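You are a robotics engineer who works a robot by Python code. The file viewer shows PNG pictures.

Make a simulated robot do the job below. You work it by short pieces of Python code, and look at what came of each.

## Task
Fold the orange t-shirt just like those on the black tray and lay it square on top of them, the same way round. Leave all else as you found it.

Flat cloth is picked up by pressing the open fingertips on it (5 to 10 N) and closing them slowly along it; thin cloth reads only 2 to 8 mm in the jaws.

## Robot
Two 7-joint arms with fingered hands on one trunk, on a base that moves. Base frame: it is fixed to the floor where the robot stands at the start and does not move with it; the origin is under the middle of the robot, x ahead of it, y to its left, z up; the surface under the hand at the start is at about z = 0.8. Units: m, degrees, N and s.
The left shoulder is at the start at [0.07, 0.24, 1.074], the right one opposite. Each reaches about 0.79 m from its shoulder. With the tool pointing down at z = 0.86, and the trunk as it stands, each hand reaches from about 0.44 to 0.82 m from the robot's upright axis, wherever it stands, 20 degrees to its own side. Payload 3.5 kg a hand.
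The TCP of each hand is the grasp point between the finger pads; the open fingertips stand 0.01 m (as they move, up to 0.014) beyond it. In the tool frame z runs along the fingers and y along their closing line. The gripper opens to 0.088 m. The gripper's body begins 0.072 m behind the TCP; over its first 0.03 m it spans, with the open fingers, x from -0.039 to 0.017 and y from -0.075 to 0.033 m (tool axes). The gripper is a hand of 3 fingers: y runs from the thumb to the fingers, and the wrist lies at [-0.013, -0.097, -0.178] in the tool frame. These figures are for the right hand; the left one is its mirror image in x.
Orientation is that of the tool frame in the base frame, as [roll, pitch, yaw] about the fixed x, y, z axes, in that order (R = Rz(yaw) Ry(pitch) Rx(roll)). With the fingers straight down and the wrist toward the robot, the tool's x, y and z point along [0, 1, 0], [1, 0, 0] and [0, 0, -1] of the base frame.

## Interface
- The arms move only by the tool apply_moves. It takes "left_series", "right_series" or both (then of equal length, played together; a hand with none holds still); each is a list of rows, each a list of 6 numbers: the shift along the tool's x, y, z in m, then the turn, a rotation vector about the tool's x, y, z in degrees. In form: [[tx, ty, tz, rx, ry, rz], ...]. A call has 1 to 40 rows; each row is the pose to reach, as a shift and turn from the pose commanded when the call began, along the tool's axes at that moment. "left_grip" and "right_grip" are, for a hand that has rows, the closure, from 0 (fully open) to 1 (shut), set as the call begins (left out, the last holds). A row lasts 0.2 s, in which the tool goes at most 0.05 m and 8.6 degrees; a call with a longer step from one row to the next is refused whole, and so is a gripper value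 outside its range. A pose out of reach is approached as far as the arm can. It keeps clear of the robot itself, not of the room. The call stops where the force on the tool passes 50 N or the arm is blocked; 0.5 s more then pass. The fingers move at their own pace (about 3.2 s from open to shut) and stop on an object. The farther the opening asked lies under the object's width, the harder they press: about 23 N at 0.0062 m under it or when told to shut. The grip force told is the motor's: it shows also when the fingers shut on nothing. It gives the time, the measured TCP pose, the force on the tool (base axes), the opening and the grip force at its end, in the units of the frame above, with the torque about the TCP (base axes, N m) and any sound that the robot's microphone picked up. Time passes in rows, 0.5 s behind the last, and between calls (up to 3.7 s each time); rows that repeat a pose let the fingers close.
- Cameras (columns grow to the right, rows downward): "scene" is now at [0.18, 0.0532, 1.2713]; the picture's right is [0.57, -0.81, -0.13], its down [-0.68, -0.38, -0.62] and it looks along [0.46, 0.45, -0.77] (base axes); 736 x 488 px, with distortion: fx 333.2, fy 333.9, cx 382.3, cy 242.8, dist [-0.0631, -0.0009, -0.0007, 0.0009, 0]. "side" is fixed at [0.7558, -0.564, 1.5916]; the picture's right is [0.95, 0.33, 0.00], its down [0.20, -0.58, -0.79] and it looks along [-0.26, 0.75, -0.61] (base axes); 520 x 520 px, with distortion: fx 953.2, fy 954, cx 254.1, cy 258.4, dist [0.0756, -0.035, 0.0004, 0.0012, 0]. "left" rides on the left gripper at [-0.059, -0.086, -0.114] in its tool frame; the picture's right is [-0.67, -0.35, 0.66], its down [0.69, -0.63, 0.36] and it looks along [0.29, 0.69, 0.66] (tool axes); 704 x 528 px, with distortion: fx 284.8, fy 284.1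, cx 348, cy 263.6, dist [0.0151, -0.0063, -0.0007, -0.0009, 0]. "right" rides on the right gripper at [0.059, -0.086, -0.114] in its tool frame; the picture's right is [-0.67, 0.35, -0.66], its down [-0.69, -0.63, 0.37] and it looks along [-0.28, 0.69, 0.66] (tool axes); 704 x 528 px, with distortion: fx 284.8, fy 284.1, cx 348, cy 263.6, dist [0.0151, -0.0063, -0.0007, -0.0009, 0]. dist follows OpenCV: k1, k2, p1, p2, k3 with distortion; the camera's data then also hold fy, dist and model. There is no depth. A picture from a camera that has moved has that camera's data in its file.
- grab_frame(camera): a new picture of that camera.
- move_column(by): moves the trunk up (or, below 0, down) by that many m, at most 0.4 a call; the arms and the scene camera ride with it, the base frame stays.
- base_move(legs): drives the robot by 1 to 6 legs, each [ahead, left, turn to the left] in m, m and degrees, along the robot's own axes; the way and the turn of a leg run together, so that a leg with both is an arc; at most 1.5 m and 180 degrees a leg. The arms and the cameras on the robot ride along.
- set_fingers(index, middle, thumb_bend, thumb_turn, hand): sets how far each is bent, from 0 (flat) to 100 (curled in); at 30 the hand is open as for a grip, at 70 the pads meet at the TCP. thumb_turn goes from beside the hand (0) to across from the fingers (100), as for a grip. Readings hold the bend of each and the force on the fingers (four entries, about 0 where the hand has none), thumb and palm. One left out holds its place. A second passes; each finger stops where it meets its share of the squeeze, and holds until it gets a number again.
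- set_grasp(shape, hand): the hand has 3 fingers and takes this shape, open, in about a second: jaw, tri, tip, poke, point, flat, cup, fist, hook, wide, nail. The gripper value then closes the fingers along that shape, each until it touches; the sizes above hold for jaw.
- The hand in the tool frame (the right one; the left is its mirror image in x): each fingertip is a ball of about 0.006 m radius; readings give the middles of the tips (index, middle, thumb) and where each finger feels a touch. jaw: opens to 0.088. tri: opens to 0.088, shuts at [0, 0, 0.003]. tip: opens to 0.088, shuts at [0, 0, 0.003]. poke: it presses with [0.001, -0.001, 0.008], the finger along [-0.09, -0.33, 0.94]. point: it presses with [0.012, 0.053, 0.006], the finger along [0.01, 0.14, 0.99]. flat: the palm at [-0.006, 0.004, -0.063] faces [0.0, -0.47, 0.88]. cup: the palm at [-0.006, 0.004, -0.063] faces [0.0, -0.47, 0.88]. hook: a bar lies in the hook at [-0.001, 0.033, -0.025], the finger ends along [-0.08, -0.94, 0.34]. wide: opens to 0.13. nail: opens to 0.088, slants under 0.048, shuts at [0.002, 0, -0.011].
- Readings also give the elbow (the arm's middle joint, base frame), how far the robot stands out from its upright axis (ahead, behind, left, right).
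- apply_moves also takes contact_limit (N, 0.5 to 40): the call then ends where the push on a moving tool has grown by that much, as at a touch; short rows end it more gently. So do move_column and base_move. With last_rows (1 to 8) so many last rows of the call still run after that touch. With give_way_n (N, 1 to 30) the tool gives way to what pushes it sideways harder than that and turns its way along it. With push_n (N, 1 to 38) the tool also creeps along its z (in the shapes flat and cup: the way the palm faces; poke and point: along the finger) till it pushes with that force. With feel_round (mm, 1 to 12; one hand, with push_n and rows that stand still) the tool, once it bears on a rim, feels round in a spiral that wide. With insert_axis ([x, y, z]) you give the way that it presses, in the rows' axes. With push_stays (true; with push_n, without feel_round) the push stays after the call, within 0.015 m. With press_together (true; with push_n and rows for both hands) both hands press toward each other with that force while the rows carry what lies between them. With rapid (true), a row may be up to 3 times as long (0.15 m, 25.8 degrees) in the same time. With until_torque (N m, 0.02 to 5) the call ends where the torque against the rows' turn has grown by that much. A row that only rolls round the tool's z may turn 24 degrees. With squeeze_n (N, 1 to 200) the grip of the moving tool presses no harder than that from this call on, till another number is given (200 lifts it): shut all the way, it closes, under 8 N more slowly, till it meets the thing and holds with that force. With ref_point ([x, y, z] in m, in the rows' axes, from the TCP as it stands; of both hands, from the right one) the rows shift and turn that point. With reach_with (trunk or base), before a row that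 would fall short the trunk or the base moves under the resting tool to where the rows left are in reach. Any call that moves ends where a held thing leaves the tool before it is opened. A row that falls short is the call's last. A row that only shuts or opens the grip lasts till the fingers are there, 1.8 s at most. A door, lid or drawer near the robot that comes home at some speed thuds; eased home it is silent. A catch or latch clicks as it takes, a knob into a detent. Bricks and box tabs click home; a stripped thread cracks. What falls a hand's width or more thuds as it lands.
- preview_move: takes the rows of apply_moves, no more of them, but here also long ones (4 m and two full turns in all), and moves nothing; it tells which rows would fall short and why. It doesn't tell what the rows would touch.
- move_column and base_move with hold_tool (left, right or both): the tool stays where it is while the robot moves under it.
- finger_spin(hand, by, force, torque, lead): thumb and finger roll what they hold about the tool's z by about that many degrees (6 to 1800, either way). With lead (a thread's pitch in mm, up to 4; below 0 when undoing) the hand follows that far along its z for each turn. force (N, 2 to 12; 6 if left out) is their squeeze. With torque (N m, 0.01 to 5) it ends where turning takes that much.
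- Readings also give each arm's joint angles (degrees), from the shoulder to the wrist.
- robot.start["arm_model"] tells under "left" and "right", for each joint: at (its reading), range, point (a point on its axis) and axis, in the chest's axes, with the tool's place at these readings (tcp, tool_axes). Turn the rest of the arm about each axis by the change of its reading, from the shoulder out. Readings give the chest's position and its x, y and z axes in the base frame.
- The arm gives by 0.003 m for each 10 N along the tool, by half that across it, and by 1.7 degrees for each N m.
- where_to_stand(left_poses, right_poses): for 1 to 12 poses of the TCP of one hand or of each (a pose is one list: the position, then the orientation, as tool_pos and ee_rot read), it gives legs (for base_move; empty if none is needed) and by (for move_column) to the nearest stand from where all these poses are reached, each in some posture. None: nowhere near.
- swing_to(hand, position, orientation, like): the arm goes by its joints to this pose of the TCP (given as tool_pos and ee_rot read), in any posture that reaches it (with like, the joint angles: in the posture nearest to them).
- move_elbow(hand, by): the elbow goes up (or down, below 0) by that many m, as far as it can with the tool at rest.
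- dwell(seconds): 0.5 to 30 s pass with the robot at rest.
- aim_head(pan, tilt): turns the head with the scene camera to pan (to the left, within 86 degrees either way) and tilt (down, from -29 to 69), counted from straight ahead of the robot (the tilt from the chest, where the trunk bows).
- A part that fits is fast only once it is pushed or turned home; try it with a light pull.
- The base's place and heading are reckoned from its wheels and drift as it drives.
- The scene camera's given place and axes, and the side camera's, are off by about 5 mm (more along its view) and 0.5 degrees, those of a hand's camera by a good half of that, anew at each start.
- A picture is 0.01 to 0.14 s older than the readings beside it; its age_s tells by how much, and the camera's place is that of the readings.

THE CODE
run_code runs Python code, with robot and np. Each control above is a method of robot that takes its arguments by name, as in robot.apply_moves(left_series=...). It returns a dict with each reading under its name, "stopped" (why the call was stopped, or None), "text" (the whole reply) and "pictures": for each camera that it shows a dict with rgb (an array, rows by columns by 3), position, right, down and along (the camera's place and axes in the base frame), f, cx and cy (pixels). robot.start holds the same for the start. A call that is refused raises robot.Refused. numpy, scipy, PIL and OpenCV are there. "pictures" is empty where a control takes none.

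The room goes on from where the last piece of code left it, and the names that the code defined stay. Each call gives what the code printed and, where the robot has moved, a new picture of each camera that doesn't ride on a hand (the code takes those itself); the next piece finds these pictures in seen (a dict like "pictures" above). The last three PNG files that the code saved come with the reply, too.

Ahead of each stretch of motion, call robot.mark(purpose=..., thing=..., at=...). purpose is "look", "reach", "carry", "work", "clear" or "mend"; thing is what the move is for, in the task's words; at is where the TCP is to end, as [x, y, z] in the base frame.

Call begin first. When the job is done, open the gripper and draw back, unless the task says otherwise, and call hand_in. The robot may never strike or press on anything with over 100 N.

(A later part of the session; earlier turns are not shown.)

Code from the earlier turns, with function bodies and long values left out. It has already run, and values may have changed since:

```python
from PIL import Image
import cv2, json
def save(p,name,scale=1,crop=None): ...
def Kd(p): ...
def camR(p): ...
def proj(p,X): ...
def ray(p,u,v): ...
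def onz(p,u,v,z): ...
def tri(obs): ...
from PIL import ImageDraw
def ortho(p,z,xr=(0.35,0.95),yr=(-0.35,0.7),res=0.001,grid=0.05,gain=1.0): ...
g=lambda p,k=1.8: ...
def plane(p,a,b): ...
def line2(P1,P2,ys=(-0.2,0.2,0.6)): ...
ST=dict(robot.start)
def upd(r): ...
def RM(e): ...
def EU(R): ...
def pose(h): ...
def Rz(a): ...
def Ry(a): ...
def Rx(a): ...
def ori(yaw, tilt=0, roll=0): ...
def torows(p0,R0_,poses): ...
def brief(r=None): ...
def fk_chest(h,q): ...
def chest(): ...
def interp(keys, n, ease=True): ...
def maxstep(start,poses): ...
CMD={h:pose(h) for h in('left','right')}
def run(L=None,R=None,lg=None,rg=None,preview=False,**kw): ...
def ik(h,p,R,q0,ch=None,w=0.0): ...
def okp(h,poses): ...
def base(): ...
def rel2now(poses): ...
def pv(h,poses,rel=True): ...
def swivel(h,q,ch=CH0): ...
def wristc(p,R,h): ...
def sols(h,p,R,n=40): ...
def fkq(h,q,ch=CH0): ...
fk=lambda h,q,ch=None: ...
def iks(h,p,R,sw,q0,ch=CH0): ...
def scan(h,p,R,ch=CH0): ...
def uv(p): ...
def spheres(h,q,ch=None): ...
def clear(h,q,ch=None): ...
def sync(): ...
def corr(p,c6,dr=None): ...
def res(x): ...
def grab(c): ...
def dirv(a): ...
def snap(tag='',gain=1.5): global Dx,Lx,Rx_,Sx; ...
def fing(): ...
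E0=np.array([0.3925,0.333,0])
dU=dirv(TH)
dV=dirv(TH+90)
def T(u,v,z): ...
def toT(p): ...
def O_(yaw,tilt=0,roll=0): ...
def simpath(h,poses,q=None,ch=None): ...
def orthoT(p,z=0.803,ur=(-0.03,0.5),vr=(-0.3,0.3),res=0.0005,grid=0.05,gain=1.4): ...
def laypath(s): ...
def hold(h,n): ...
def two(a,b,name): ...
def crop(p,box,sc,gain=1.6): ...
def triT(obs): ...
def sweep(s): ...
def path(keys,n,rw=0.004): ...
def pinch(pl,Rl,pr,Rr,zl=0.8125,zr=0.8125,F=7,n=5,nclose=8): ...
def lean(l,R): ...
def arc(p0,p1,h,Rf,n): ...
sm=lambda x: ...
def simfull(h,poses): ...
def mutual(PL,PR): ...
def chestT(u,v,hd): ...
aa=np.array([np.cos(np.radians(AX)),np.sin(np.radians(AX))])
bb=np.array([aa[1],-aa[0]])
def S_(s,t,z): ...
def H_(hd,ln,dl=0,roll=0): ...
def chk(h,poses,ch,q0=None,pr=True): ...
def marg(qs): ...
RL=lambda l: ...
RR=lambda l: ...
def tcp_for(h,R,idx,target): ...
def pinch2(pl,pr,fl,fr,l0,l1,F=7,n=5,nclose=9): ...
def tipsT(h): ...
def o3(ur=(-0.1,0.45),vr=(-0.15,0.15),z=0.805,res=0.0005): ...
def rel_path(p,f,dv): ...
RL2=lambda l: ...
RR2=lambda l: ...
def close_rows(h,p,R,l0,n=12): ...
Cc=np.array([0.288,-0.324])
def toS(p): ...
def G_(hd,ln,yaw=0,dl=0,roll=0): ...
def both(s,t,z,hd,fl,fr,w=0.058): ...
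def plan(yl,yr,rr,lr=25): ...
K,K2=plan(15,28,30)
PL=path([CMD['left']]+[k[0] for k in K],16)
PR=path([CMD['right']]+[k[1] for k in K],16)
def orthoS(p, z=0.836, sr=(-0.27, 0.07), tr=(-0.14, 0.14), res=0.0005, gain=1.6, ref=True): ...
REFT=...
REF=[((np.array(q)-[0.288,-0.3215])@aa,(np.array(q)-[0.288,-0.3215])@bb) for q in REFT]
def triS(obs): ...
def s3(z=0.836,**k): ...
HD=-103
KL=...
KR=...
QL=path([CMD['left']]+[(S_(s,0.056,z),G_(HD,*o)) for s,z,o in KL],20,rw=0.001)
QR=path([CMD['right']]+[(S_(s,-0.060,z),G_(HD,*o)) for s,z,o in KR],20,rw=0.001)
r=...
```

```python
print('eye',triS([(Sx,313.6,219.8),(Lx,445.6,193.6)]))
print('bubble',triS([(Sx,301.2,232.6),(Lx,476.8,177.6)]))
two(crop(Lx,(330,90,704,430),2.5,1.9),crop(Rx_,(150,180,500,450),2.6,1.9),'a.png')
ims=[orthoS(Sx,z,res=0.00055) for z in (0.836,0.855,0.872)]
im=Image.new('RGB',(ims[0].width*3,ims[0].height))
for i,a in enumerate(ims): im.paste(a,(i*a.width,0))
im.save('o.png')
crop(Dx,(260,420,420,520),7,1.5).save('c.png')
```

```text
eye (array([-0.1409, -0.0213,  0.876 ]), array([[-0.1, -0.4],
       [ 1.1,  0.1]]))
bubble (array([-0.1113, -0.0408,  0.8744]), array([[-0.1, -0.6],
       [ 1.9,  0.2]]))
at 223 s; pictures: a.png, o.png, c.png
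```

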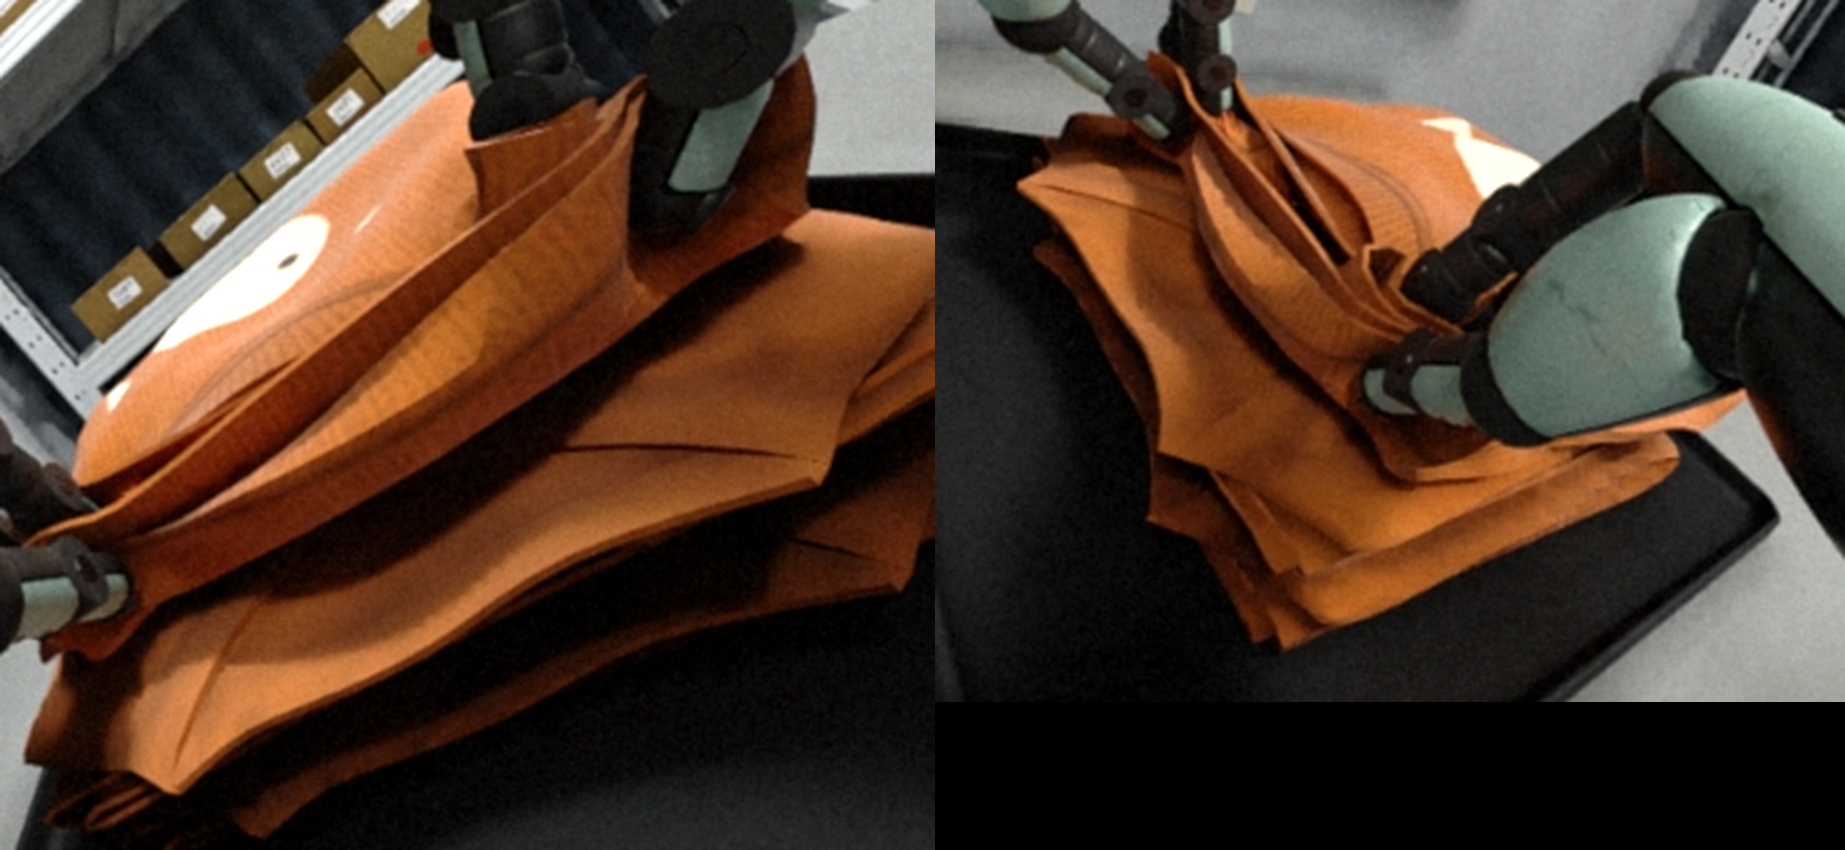

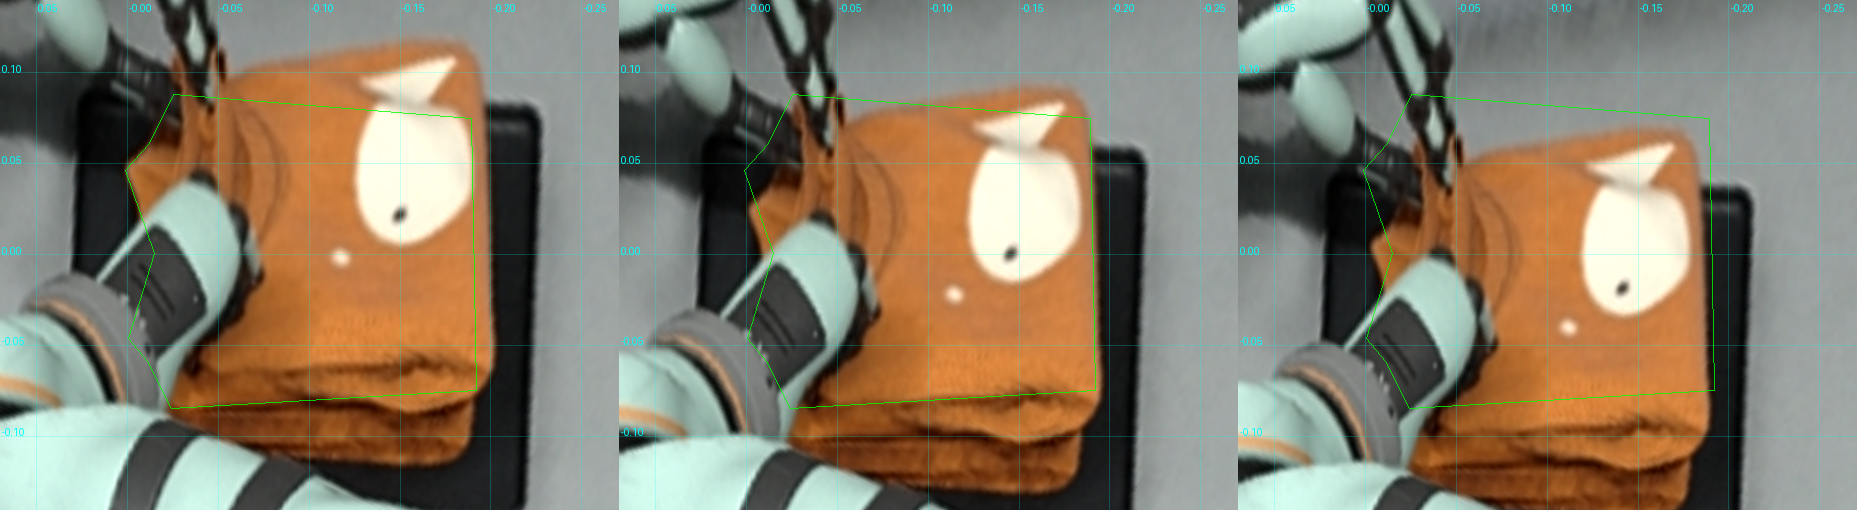

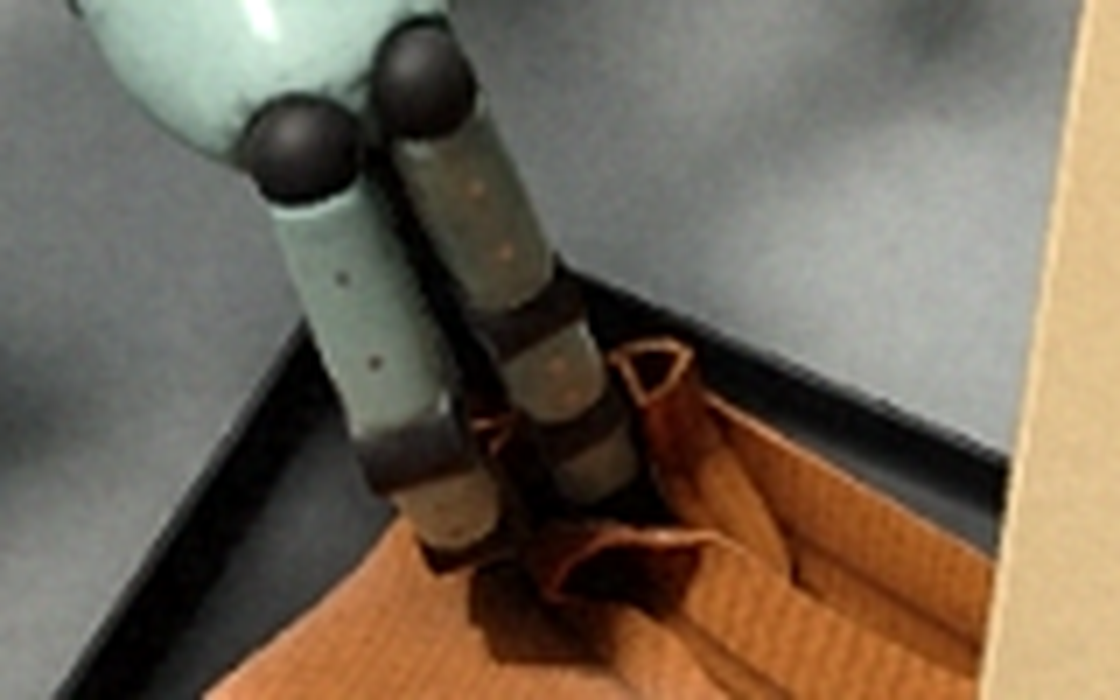

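```python
def fmid(h):
    p,R=pose(h);t=tipsT(h);return p+R@((t[0]+t[1])/2)
print(toS(fmid('left')),toS(fmid('right')))
def relrows(h,o0,o1,dt):
    f0=toS(fmid(h));x=(tipsT(h)[0,0]+tipsT(h)[1,0])/2;y0=(tipsT(h)[0,1]+tipsT(h)[1,1])/2;P=[]
    ds=[0.001,0.002,0.003,0.004,0.006,0.010,0.016,0.023,0.031,0.039,0.047,0.054,0.059,0.062,0.063]
    zs=[f0[2],f0[2]-0.001,f0[2]-0.001,0.8655,0.8655,0.865,0.865,0.865,0.8655,0.867,0.871,0.879,0.89,0.9,0.905]
    for i in range(len(ds)):
        a=min(1,(i+1)/6);R=G_(HD,*[u+(v-u)*a for u,v in zip(o0,o1)]);y=min(0.0155,y0+0.00275*(i+1))
        P.append((S_(f0[0]+ds[i],f0[1]+dt*min(1,(i+1)/9),zs[i])-R@np.array([x,y,0.0035]),R))
    return P
QL=relrows('left',(40,9,0,-7),(18,9,0,-7),0.003);QR=relrows('right',(27,23,10,29),(13,28,10,22),-0.002)
print(maxstep(CMD['left'],QL),maxstep(CMD['right'],QR))
for h,P in(('left',QL),('right',QR)):
    E,A,c,qs=chk(h,P,None);print(h,round(E,4),c,marg(qs),np.round(qs[-1]))
    print([np.round(toS(p+R@np.array([0,-min(0.0155,0.008+0.00275*(i+1)),0.0035])),3).tolist() for i,(p,R) in enumerate(P)])
mutual(QL,QR)
r=run(QL,QR,preview=True)
```

```text
[-0.0402  0.0569  0.8663] [-0.0405 -0.0582  0.8662]
(np.float64(0.01208304597359455), np.float64(3.6666666666666767)) (np.float64(0.012083045973594572), np.float64(2.466903124558047))
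left 0.0 [-0.016  0.082] 33.0 [ 102.   72. -114.   62.  -13.   61.   78.]
[[-0.027, 0.053, 0.857], [-0.021, 0.053, 0.854], [-0.015, 0.052, 0.853], [-0.011, 0.052, 0.854], [-0.006, 0.052, 0.854], [-0.001, 0.052, 0.856], [0.005, 0.053, 0.856], [0.012, 0.053, 0.856], [0.02, 0.053, 0.856], [0.028, 0.053, 0.858], [0.036, 0.053, 0.862], [0.043, 0.053, 0.87], [0.048, 0.053, 0.881], [0.051, 0.053, 0.891], [0.052, 0.053, 0.896]]
right 0.0 [0.125 0.092] 6.0 [ 106.  -17.  -69.   46.   62. -107.  149.]
[[-0.025, -0.065, 0.86], [-0.02, -0.069, 0.858], [-0.015, -0.072, 0.857], [-0.012, -0.074, 0.858], [-0.009, -0.076, 0.858], [-0.005, -0.076, 0.859], [0.001, -0.076, 0.859], [0.008, -0.077, 0.859], [0.016, -0.077, 0.86], [0.024, -0.077, 0.861], [0.032, -0.077, 0.865], [0.039, -0.077, 0.873], [0.044, -0.077, 0.884], [0.047, -0.077, 0.894], [0.048, -0.077, 0.899]]
mutual 0.059
right hand would fall short: row 8, 9, 10, 11, 12, 13, 14, 15 (row 8: the arm would meet the robot's body; short by 0.007 m and 0.0 degrees; no clear posture reaches the last pose from here; it does with the base 0.071 m ahead and 0.071 to the left; it does with the tool turned by [13.0, -3.0, 6.0] degrees about the base axes; with reach_with the robot looks for a place from which the rows are in reach)
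left fingertips at the last pose, as now bent (base frame): [[0.761, 0.059, 0.902], [0.777, 0.064, 0.901], [0.763, 0.071, 0.899]]
right fingertips at the last pose, as now bent (base frame): [[0.652, 0.079, 0.905], [0.638, 0.073, 0.9], [0.642, 0.087, 0.901]]
at 223 s; pictures: scene, side
```

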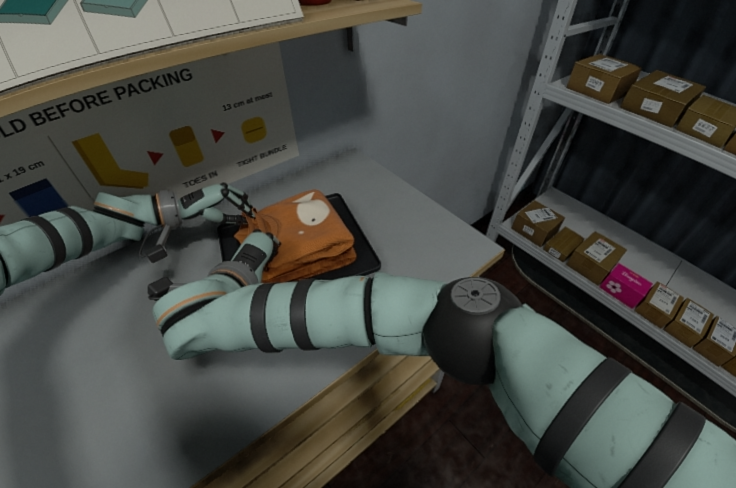

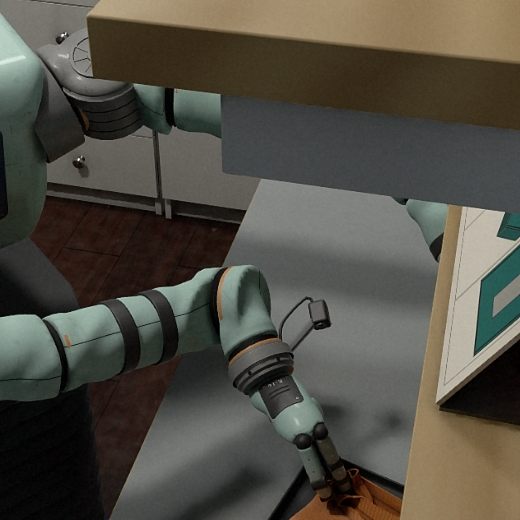

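```python
def relrows(h,o0,o1,dt,zf=0.8665,na=8):
    f0=toS(fmid(h));x=(tipsT(h)[0,0]+tipsT(h)[1,0])/2;y0=(tipsT(h)[0,1]+tipsT(h)[1,1])/2;P=[]
    ds=[0.001,0.002,0.003,0.004,0.006,0.010,0.016,0.023,0.031,0.039,0.046,0.051,0.054,0.055]
    zs=[f0[2],zf,zf,zf,zf,zf,zf,zf,zf,zf+0.001,zf+0.006,zf+0.014,zf+0.024,zf+0.03]
    for i in range(len(ds)):
        a=min(1,(i+1)/na);R=G_(HD,*[u+(v-u)*a for u,v in zip(o0,o1)]);y=min(0.0155,y0+0.00275*(i+1))
        P.append((S_(f0[0]+ds[i],f0[1]+dt*min(1,(i+1)/9),zs[i])-R@np.array([x,y,0.0035]),R))
    return P
for ol,orr in [((30,30,0,0),(15,50,10,22)),((30,38,0,5),(12,60,10,18))]:
    QL=relrows('left',(40,9,0,-7),ol,0.003,0.8675);QR=relrows('right',(27,23,10,29),orr,-0.001,0.8655,10)
    print(maxstep(CMD['left'],QL),maxstep(CMD['right'],QR))
    for h,P in(('left',QL),('right',QR)):
        E,A,c,qs=chk(h,P,None);print(h,round(E,4),c,marg(qs),np.round(qs[-1]),np.round(toT(fk(h,qs[-1])[2][3]),3))
        print([np.round(toS(p+R@np.array([0,-min(0.0155,0.008+0.00275*(i+1)),0.0035])),3).tolist() for i,(p,R) in enumerate(P)][:10])
    mutual(QL,QR)
    r=run(QL,QR,preview=True)
```

```text
(np.float64(0.010440306508910577), np.float64(3.4831979881789987)) (np.float64(0.010440306508910558), np.float64(2.8154695055535854))
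left 0.0 [0.03  0.076] 51.0 [ 86.  85. -93.  93.  23.  10.  67.] [0.165 0.08  1.118]
[[-0.028, 0.053, 0.857], [-0.022, 0.051, 0.855], [-0.018, 0.05, 0.852], [-0.015, 0.048, 0.851], [-0.011, 0.047, 0.85], [-0.007, 0.046, 0.851], [-0.002, 0.045, 0.851], [0.005, 0.044, 0.852], [0.013, 0.045, 0.852], [0.021, 0.045, 0.853]]
right 0.0 [0.155 0.094] 13.0 [103.  -1. -78.  70.  57. -89. 135.] [-0.125 -0.449  1.058]
[[-0.025, -0.066, 0.86], [-0.021, -0.07, 0.857], [-0.017, -0.074, 0.856], [-0.015, -0.076, 0.855], [-0.013, -0.078, 0.856], [-0.009, -0.08, 0.856], [-0.004, -0.081, 0.857], [0.002, -0.082, 0.857], [0.009, -0.083, 0.858], [0.016, -0.084, 0.86]]
mutual 0.043
every row is in reach
left fingertips at the last pose, as now bent (base frame): [[0.757, 0.046, 0.892], [0.77, 0.057, 0.891], [0.755, 0.058, 0.886]]
right fingertips at the last pose, as now bent (base frame): [[0.646, 0.071, 0.895], [0.636, 0.059, 0.89], [0.634, 0.074, 0.891]]
(np.float64(0.010440306508910577), np.float64(4.883772081177671)) (np.float64(0.010440306508910558), np.float64(3.8479459828215825))
left 0.0 [0.053 0.075] 42.0 [ 67.  84. -67. 102.  31. -16.  66.] [0.161 0.099 1.082]
[[-0.028, 0.052, 0.857], [-0.023, 0.051, 0.855], [-0.018, 0.049, 0.852], [-0.016, 0.047, 0.851], [-0.012, 0.045, 0.85], [-0.009, 0.044, 0.851], [-0.004, 0.043, 0.851], [0.003, 0.041, 0.852], [0.011, 0.042, 0.852], [0.019, 0.042, 0.853]]
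right 0.0 [0.146 0.094] 14.0 [104.   2. -78.  71.  61. -80. 121.] [-0.128 -0.465  1.068]
[[-0.025, -0.066, 0.86], [-0.021, -0.07, 0.858], [-0.017, -0.075, 0.856], [-0.016, -0.078, 0.856], [-0.014, -0.08, 0.856], [-0.011, -0.082, 0.857], [-0.007, -0.083, 0.858], [-0.001, -0.085, 0.858], [0.005, -0.086, 0.859], [0.011, -0.087, 0.861]]
mutual 0.025
every row is in reach
left fingertips at the last pose, as now bent (base frame): [[0.757, 0.044, 0.891], [0.767, 0.057, 0.892], [0.752, 0.055, 0.886]]
right fingertips at the last pose, as now bent (base frame): [[0.644, 0.07, 0.895], [0.636, 0.057, 0.891], [0.632, 0.071, 0.892]]
at 223 s; pictures: scene, side
```

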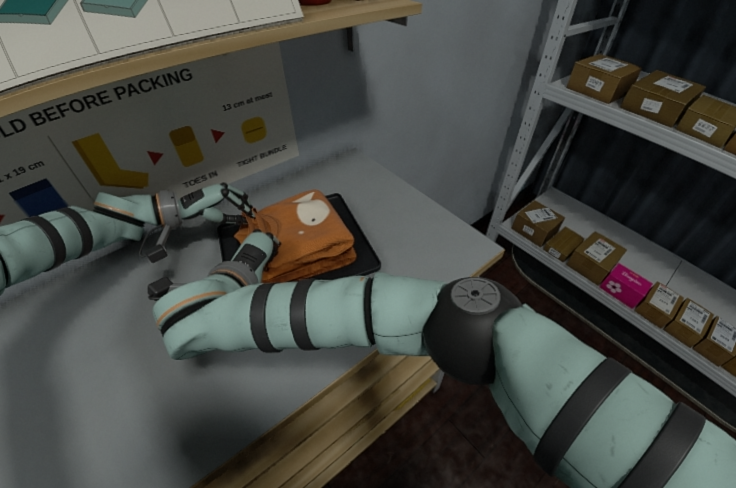

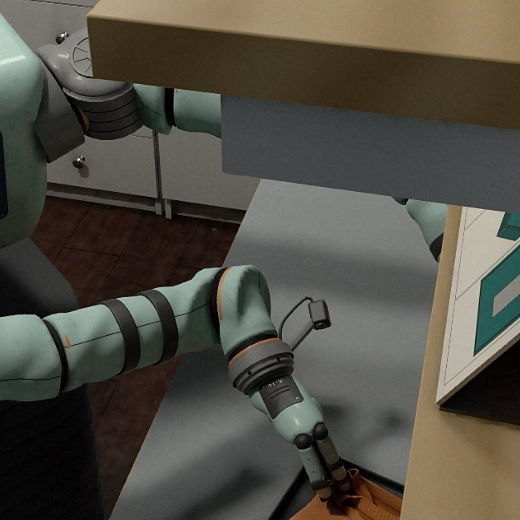

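```python
QL=relrows('left',(40,9,0,-7),(30,36,0,3),0.004,0.868);QR=relrows('right',(27,23,10,29),(15,52,10,22),-0.001,0.8655,10)
E,A,c,qs=chk('left',QL,None);print(c);m=mutual(QL,QR)
r=run(QL,QR,preview=True)
if 'every row' in r['text'] and c[0]>0.035:
    robot.mark(purpose='clear',thing='folded orange t-shirt',at=list(map(float,QR[-1][0])))
    r=run(QL,QR,lg=0.79,rg=0.79);fing();print(toS(pose('left')[0]),toS(pose('right')[0]),clear('left',np.array(ST['left_joint angles'],float)))
    snap();crop(Sx,(180,130,440,330),5,1.6).save('sc.png');s3(0.86)
```

```text
[0.048 0.075]
mutual 0.031
every row is in reach
left fingertips at the last pose, as now bent (base frame): [[0.758, 0.044, 0.892], [0.769, 0.057, 0.892], [0.754, 0.056, 0.886]]
right fingertips at the last pose, as now bent (base frame): [[0.646, 0.07, 0.895], [0.636, 0.058, 0.89], [0.634, 0.073, 0.891]]
t 225.9 stopped None base [0.059, 0.173, -35.2] chest [0.0944, 0.1456, 1.0794]
  left [0.7593, 0.053, 0.8927] [149.8, -2.5, 29.4] F [-2.1, 0.3, -0.4] gap 0.0177 gf 0.1 elb [0.542, 0.445, 1.094] q [71.0, 85.6, -72.5, 100.2, 34.1, -8.7, 61.0]
  right [0.6384, 0.0686, 0.896] [164.5, -18.6, 59.5] F [-1.3, -3.2, 0.8] gap 0.0202 gf 0.1 elb [0.305, -0.132, 1.075] q [105.9, 1.2, -81.3, 72.2, 59.2, -85.6, 135.7]
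    left ff [0.0, 0.1, 0.0, 0.0, 0.0, 0.0] tips [[-0.0047, 0.015, 0.0027], [0.0088, 0.0156, 0.0042], [0.0006, -0.0163, 0.003]]
    right ff [0.0, 0.1, 0.1, 0.1, 0.1, 0.0] tips [[0.0049, 0.0151, 0.0028], [-0.0094, 0.0144, 0.0034], [0.0, -0.0161, 0.0023]]
[0.0254 0.0491 0.8927] [ 0.0238 -0.0728  0.896 ] (np.float64(0.05), np.float64(0.118))
at 226 s; pictures: scene, side, hands.png, sc.png, o.png
```

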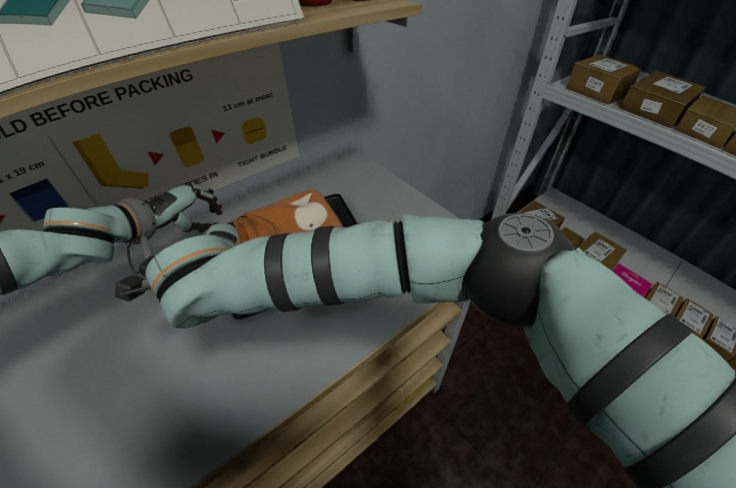

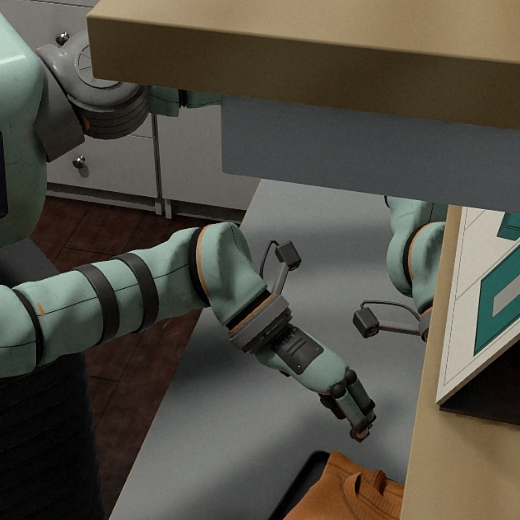

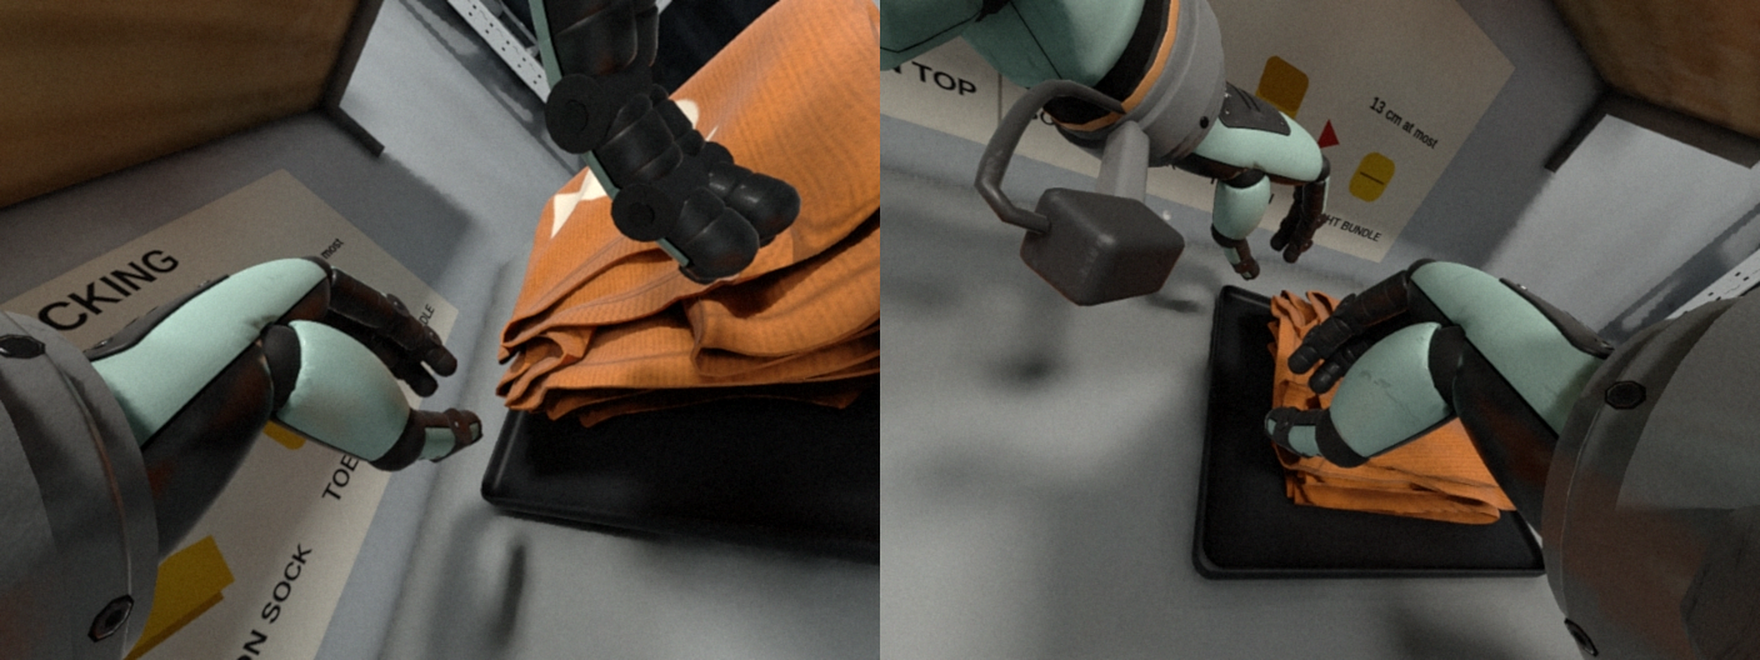

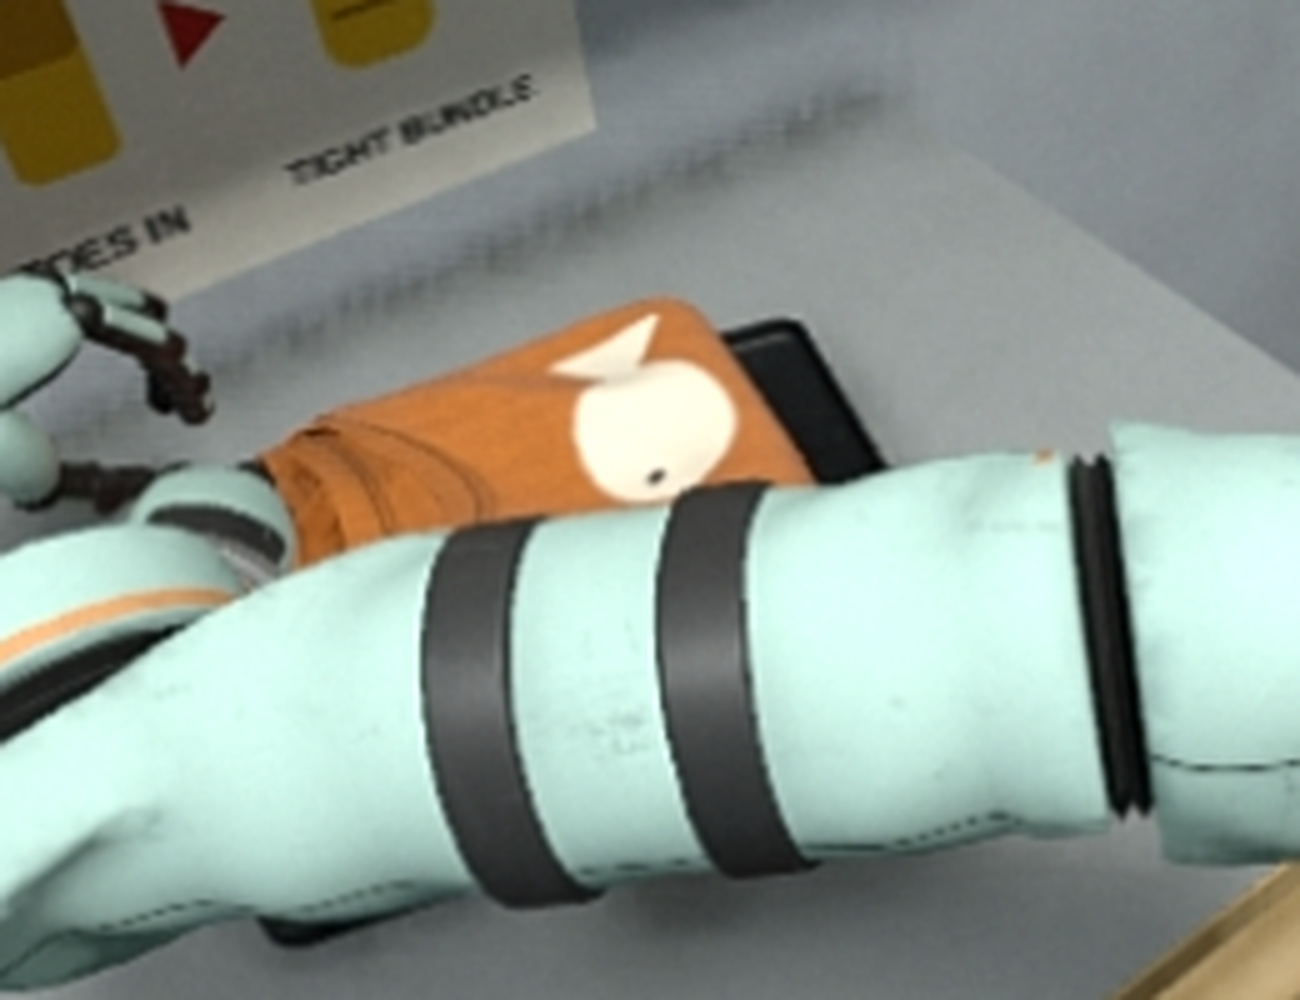

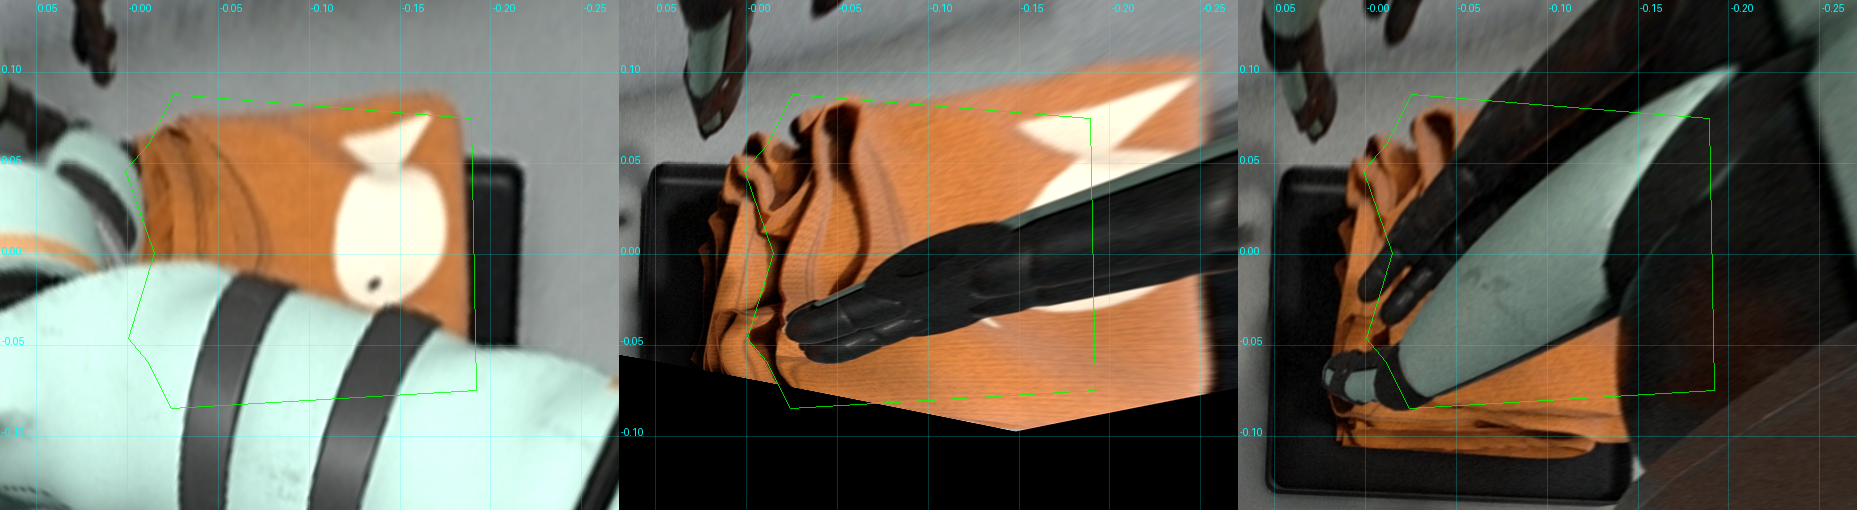

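```python
sync()
PL=path([CMD['left'],(T(0.30,-0.265,0.905),O_(-60,28,0)),(T(0.20,-0.19,0.93),O_(-45,20,0))],12)
PR=path([CMD['right'],(T(0.17,-0.32,0.925),O_(-28,10,14)),(T(0.12,-0.42,0.94),O_(-8,5,5)),(T(0.12,-0.52,0.945),O_(0,5,0))],12)
print(maxstep(CMD['left'],PL),maxstep(CMD['right'],PR))
E,A,c,qs=chk('left',PL,None);print(E,c,np.round(qs[-1]));E2,A,c2,qs=chk('right',PR,None);print(E2,c2,np.round(qs[-1]));m=mutual(PL,PR)
r=run(PL,PR,preview=True)
if 'every row' in r['text'] and min(c[0],c2[0])>0.035 and m>0.005:
    robot.mark(purpose='clear',thing='folded orange t-shirt',at=list(map(float,PR[-1][0])))
    r=run(PL,PR,lg=0.3,rg=0.79)
    snap();crop(Sx,(190,160,410,330),6,1.6).save('sc.png');s3(0.86)
```

```text
(np.float64(0.020768522015745347), np.float64(2.7378165460366333)) (np.float64(0.03079971258392869), np.float64(5.562932924962523))
0.0006543800215181727 [0.052 0.118] [ -1. 145. -12. 142.   1. -40. 158.]
9.057575691977203e-08 [0.152 0.13 ] [ 99.  45. -72.  91.  89. -64.  51.]
mutual 0.045
every row is in reach
left fingertips at the last pose, as now bent (base frame): [[0.617, 0.147, 0.933], [0.626, 0.157, 0.932], [0.598, 0.169, 0.922]]
right fingertips at the last pose, as now bent (base frame): [[0.571, -0.169, 0.943], [0.572, -0.183, 0.943], [0.54, -0.176, 0.941]]
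t 229.6 stopped None base [0.059, 0.173, -35.2] chest [0.0932, 0.145, 1.0798]
  left [0.6082, 0.1601, 0.9306] [160.2, 0.0, 50.0] F [-1.4, 0.4, 1.0] gap 0.0623 gf 0.1 elb [0.448, 0.51, 1.216] q [20.0, 120.4, -21.5, 144.0, 33.7, -44.2, 112.5]
  right [0.5556, -0.1751, 0.9449] [174.7, 0.1, 94.8] F [-2.3, -5.0, -0.2] gap 0.0202 gf 0.0 elb [0.184, -0.325, 1.111] q [99.2, 45.6, -72.6, 92.1, 88.2, -63.0, 52.3]
at 230 s; pictures: scene, side, hands.png, sc.png, o.png
```

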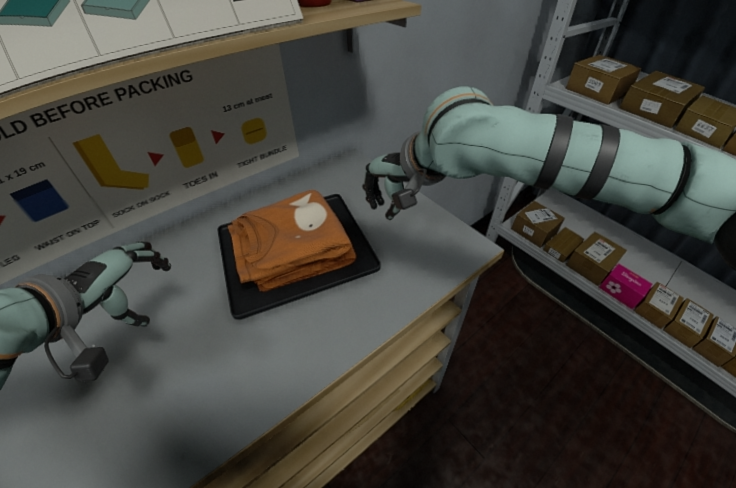

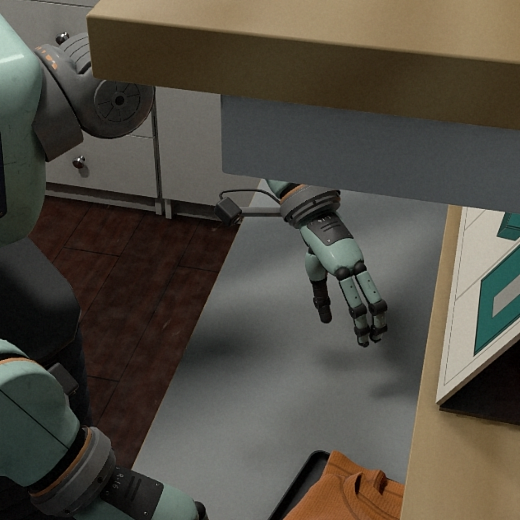

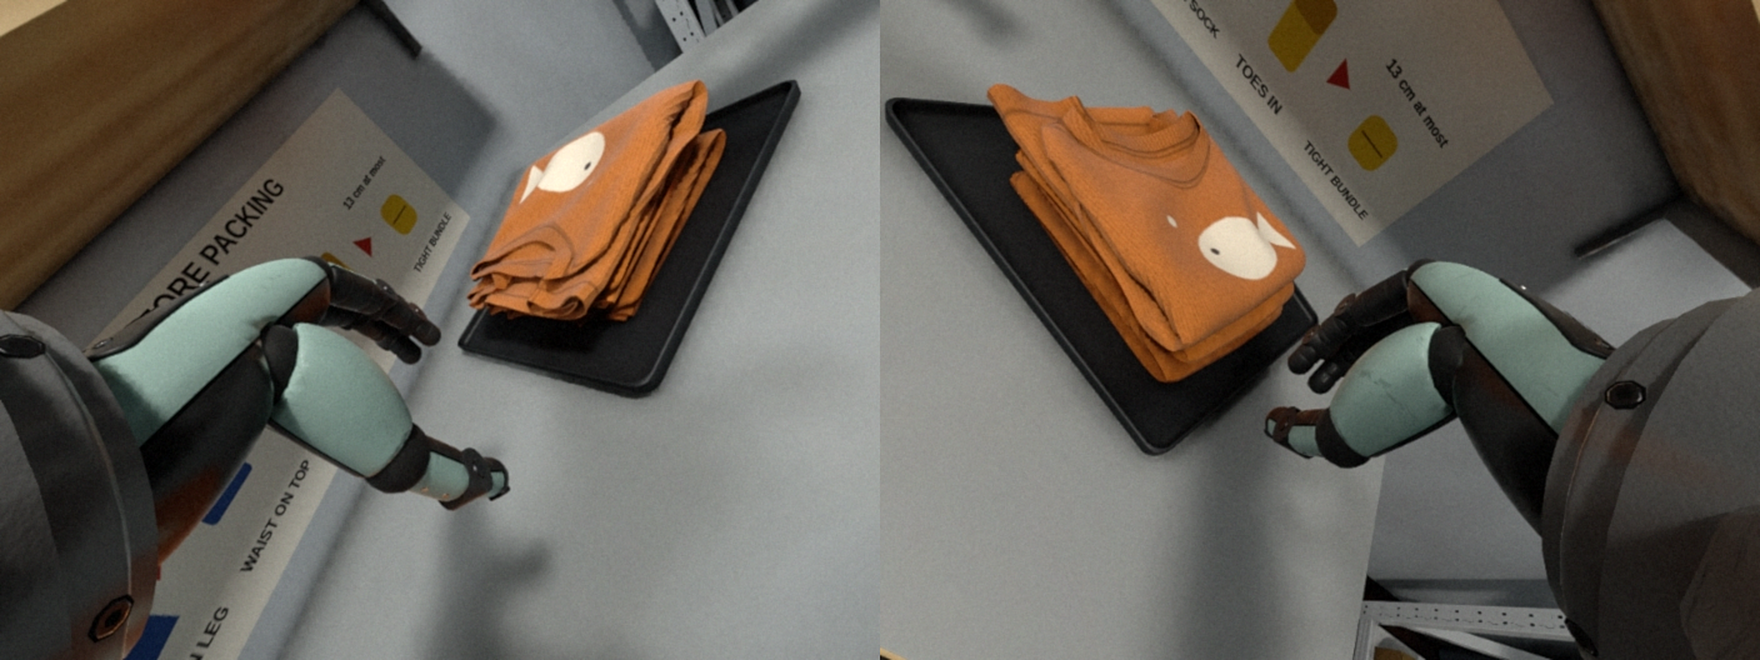

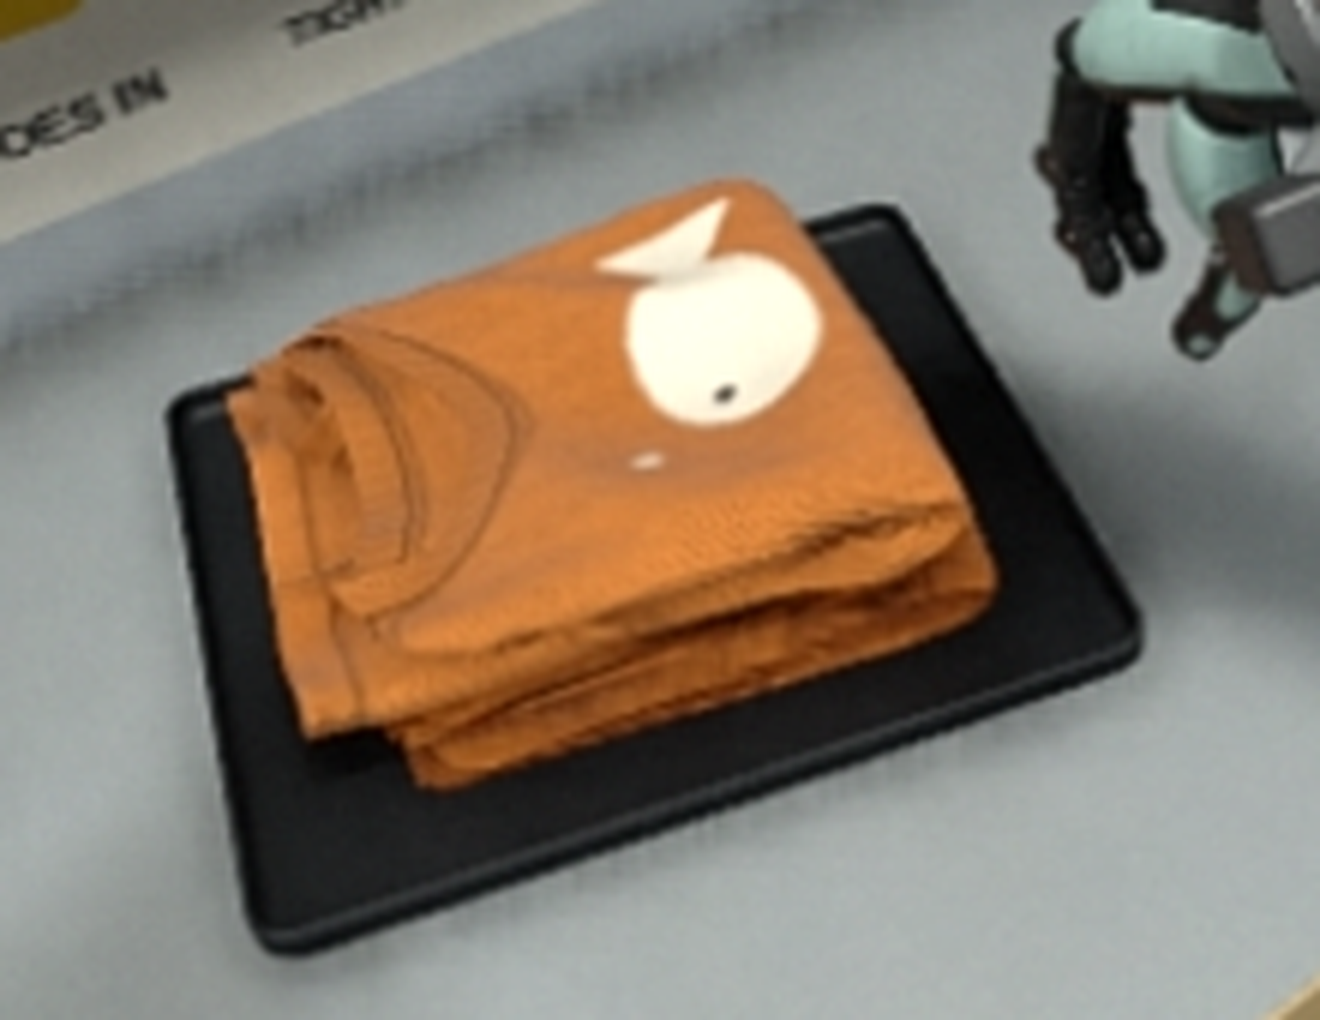

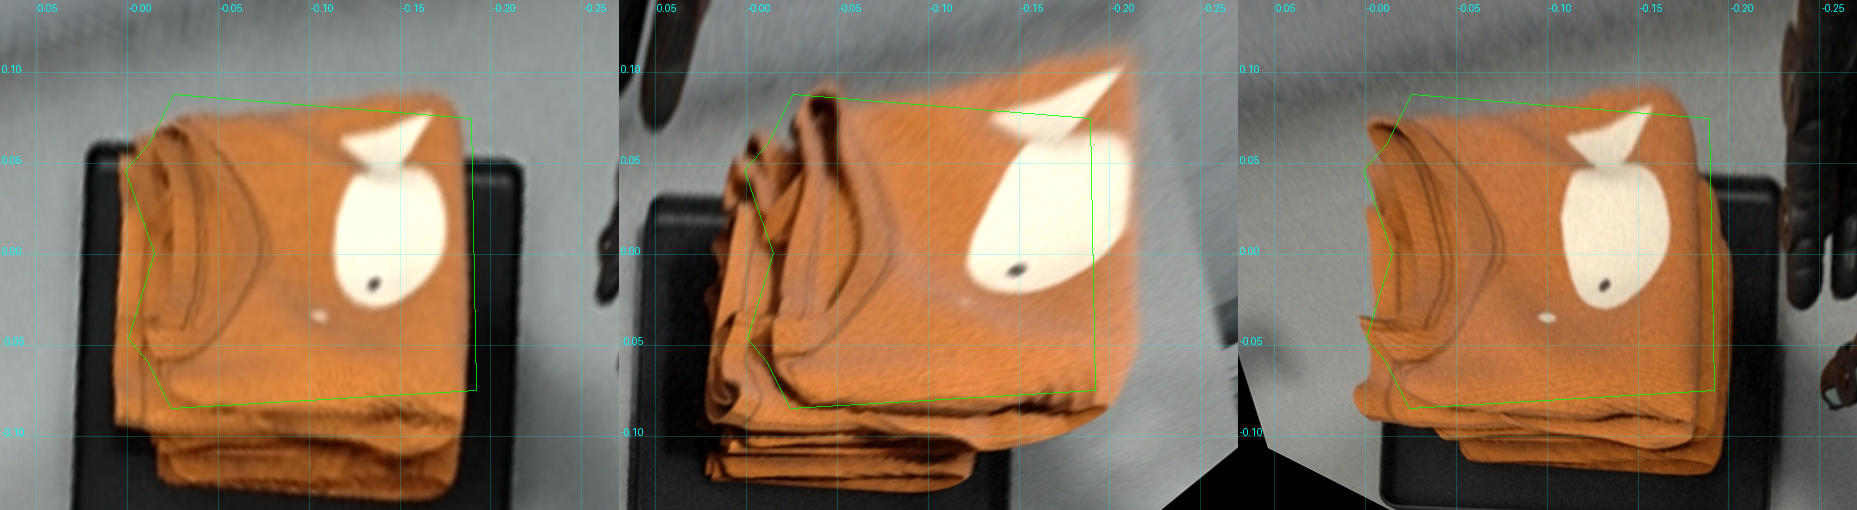

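```python
a=crop(Lx,(350,40,650,340),3.2,1.7);b=crop(Rx_,(60,40,360,340),3.2,1.7);two(a,b,'a.png')
crop(Dx,(260,430,420,520),8,1.4).save('c.png')
sc=lambda x,y:(Sx,190+x/6,160+y/6); Lp=lambda x,y:(Lx,x/1.25,y/1.25); Rp=lambda x,y:(Rx_,(x-880)/1.25,y/1.25)
for nm,o in [('eye',[sc(726,393),Lp(588,166),Rp(1215,251)]),('bubble',[sc(648,461),Rp(1172,220)]),('tail fold',[sc(730,197),Lp(535,165),Rp(1295,248)]),('tail collar',[sc(596,265),Lp(520,203),Rp(1255,211)]),
             ('hem near',[sc(305,741),Lp(580,319),Rp(990,90)]),('collar near tip',[sc(335,585),Lp(545,278),Rp(1076,97)]),('collar far tip',[sc(285,350),Lp(470,275),Rp(1192,113)])]:
    print(nm,triS(o))
```

```text
eye (array([-0.1336, -0.0235,  0.8675]), array([[-0.4, -0. ],
       [ 1.3, -0.1],
       [ 1.1, -0.4]]))
bubble (array([-0.104 , -0.0444,  0.8705]), array([[-0. , -0.1],
       [-0.1,  0.1]]))
tail fold (array([-0.1615,  0.0513,  0.8796]), array([[-0.5,  0.5],
       [ 0.4, -0.2],
       [ 1.2,  0.1]]))
tail collar (array([-0.1139,  0.048 ,  0.8714]), array([[-0.5,  0.4],
       [ 1.4,  0. ],
       [ 1.7, -0.6]]))
hem near (array([ 0.0121, -0.0786,  0.8473]), array([[-2.3, -0.8],
       [ 2.6, -1.3],
       [ 0.6,  2.9]]))
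collar near tip (array([-0.0096, -0.0474,  0.8686]), array([[-1.5, -0.6],
       [-0.4, -1.4],
       [-1.5,  3.3]]))
collar far tip (array([-0.017 ,  0.0499,  0.8754]), array([[-0.3, -0.6],
       [ 1.5,  0.4],
       [ 0.1, -0.7]]))
at 230 s; pictures: a.png, c.png
```

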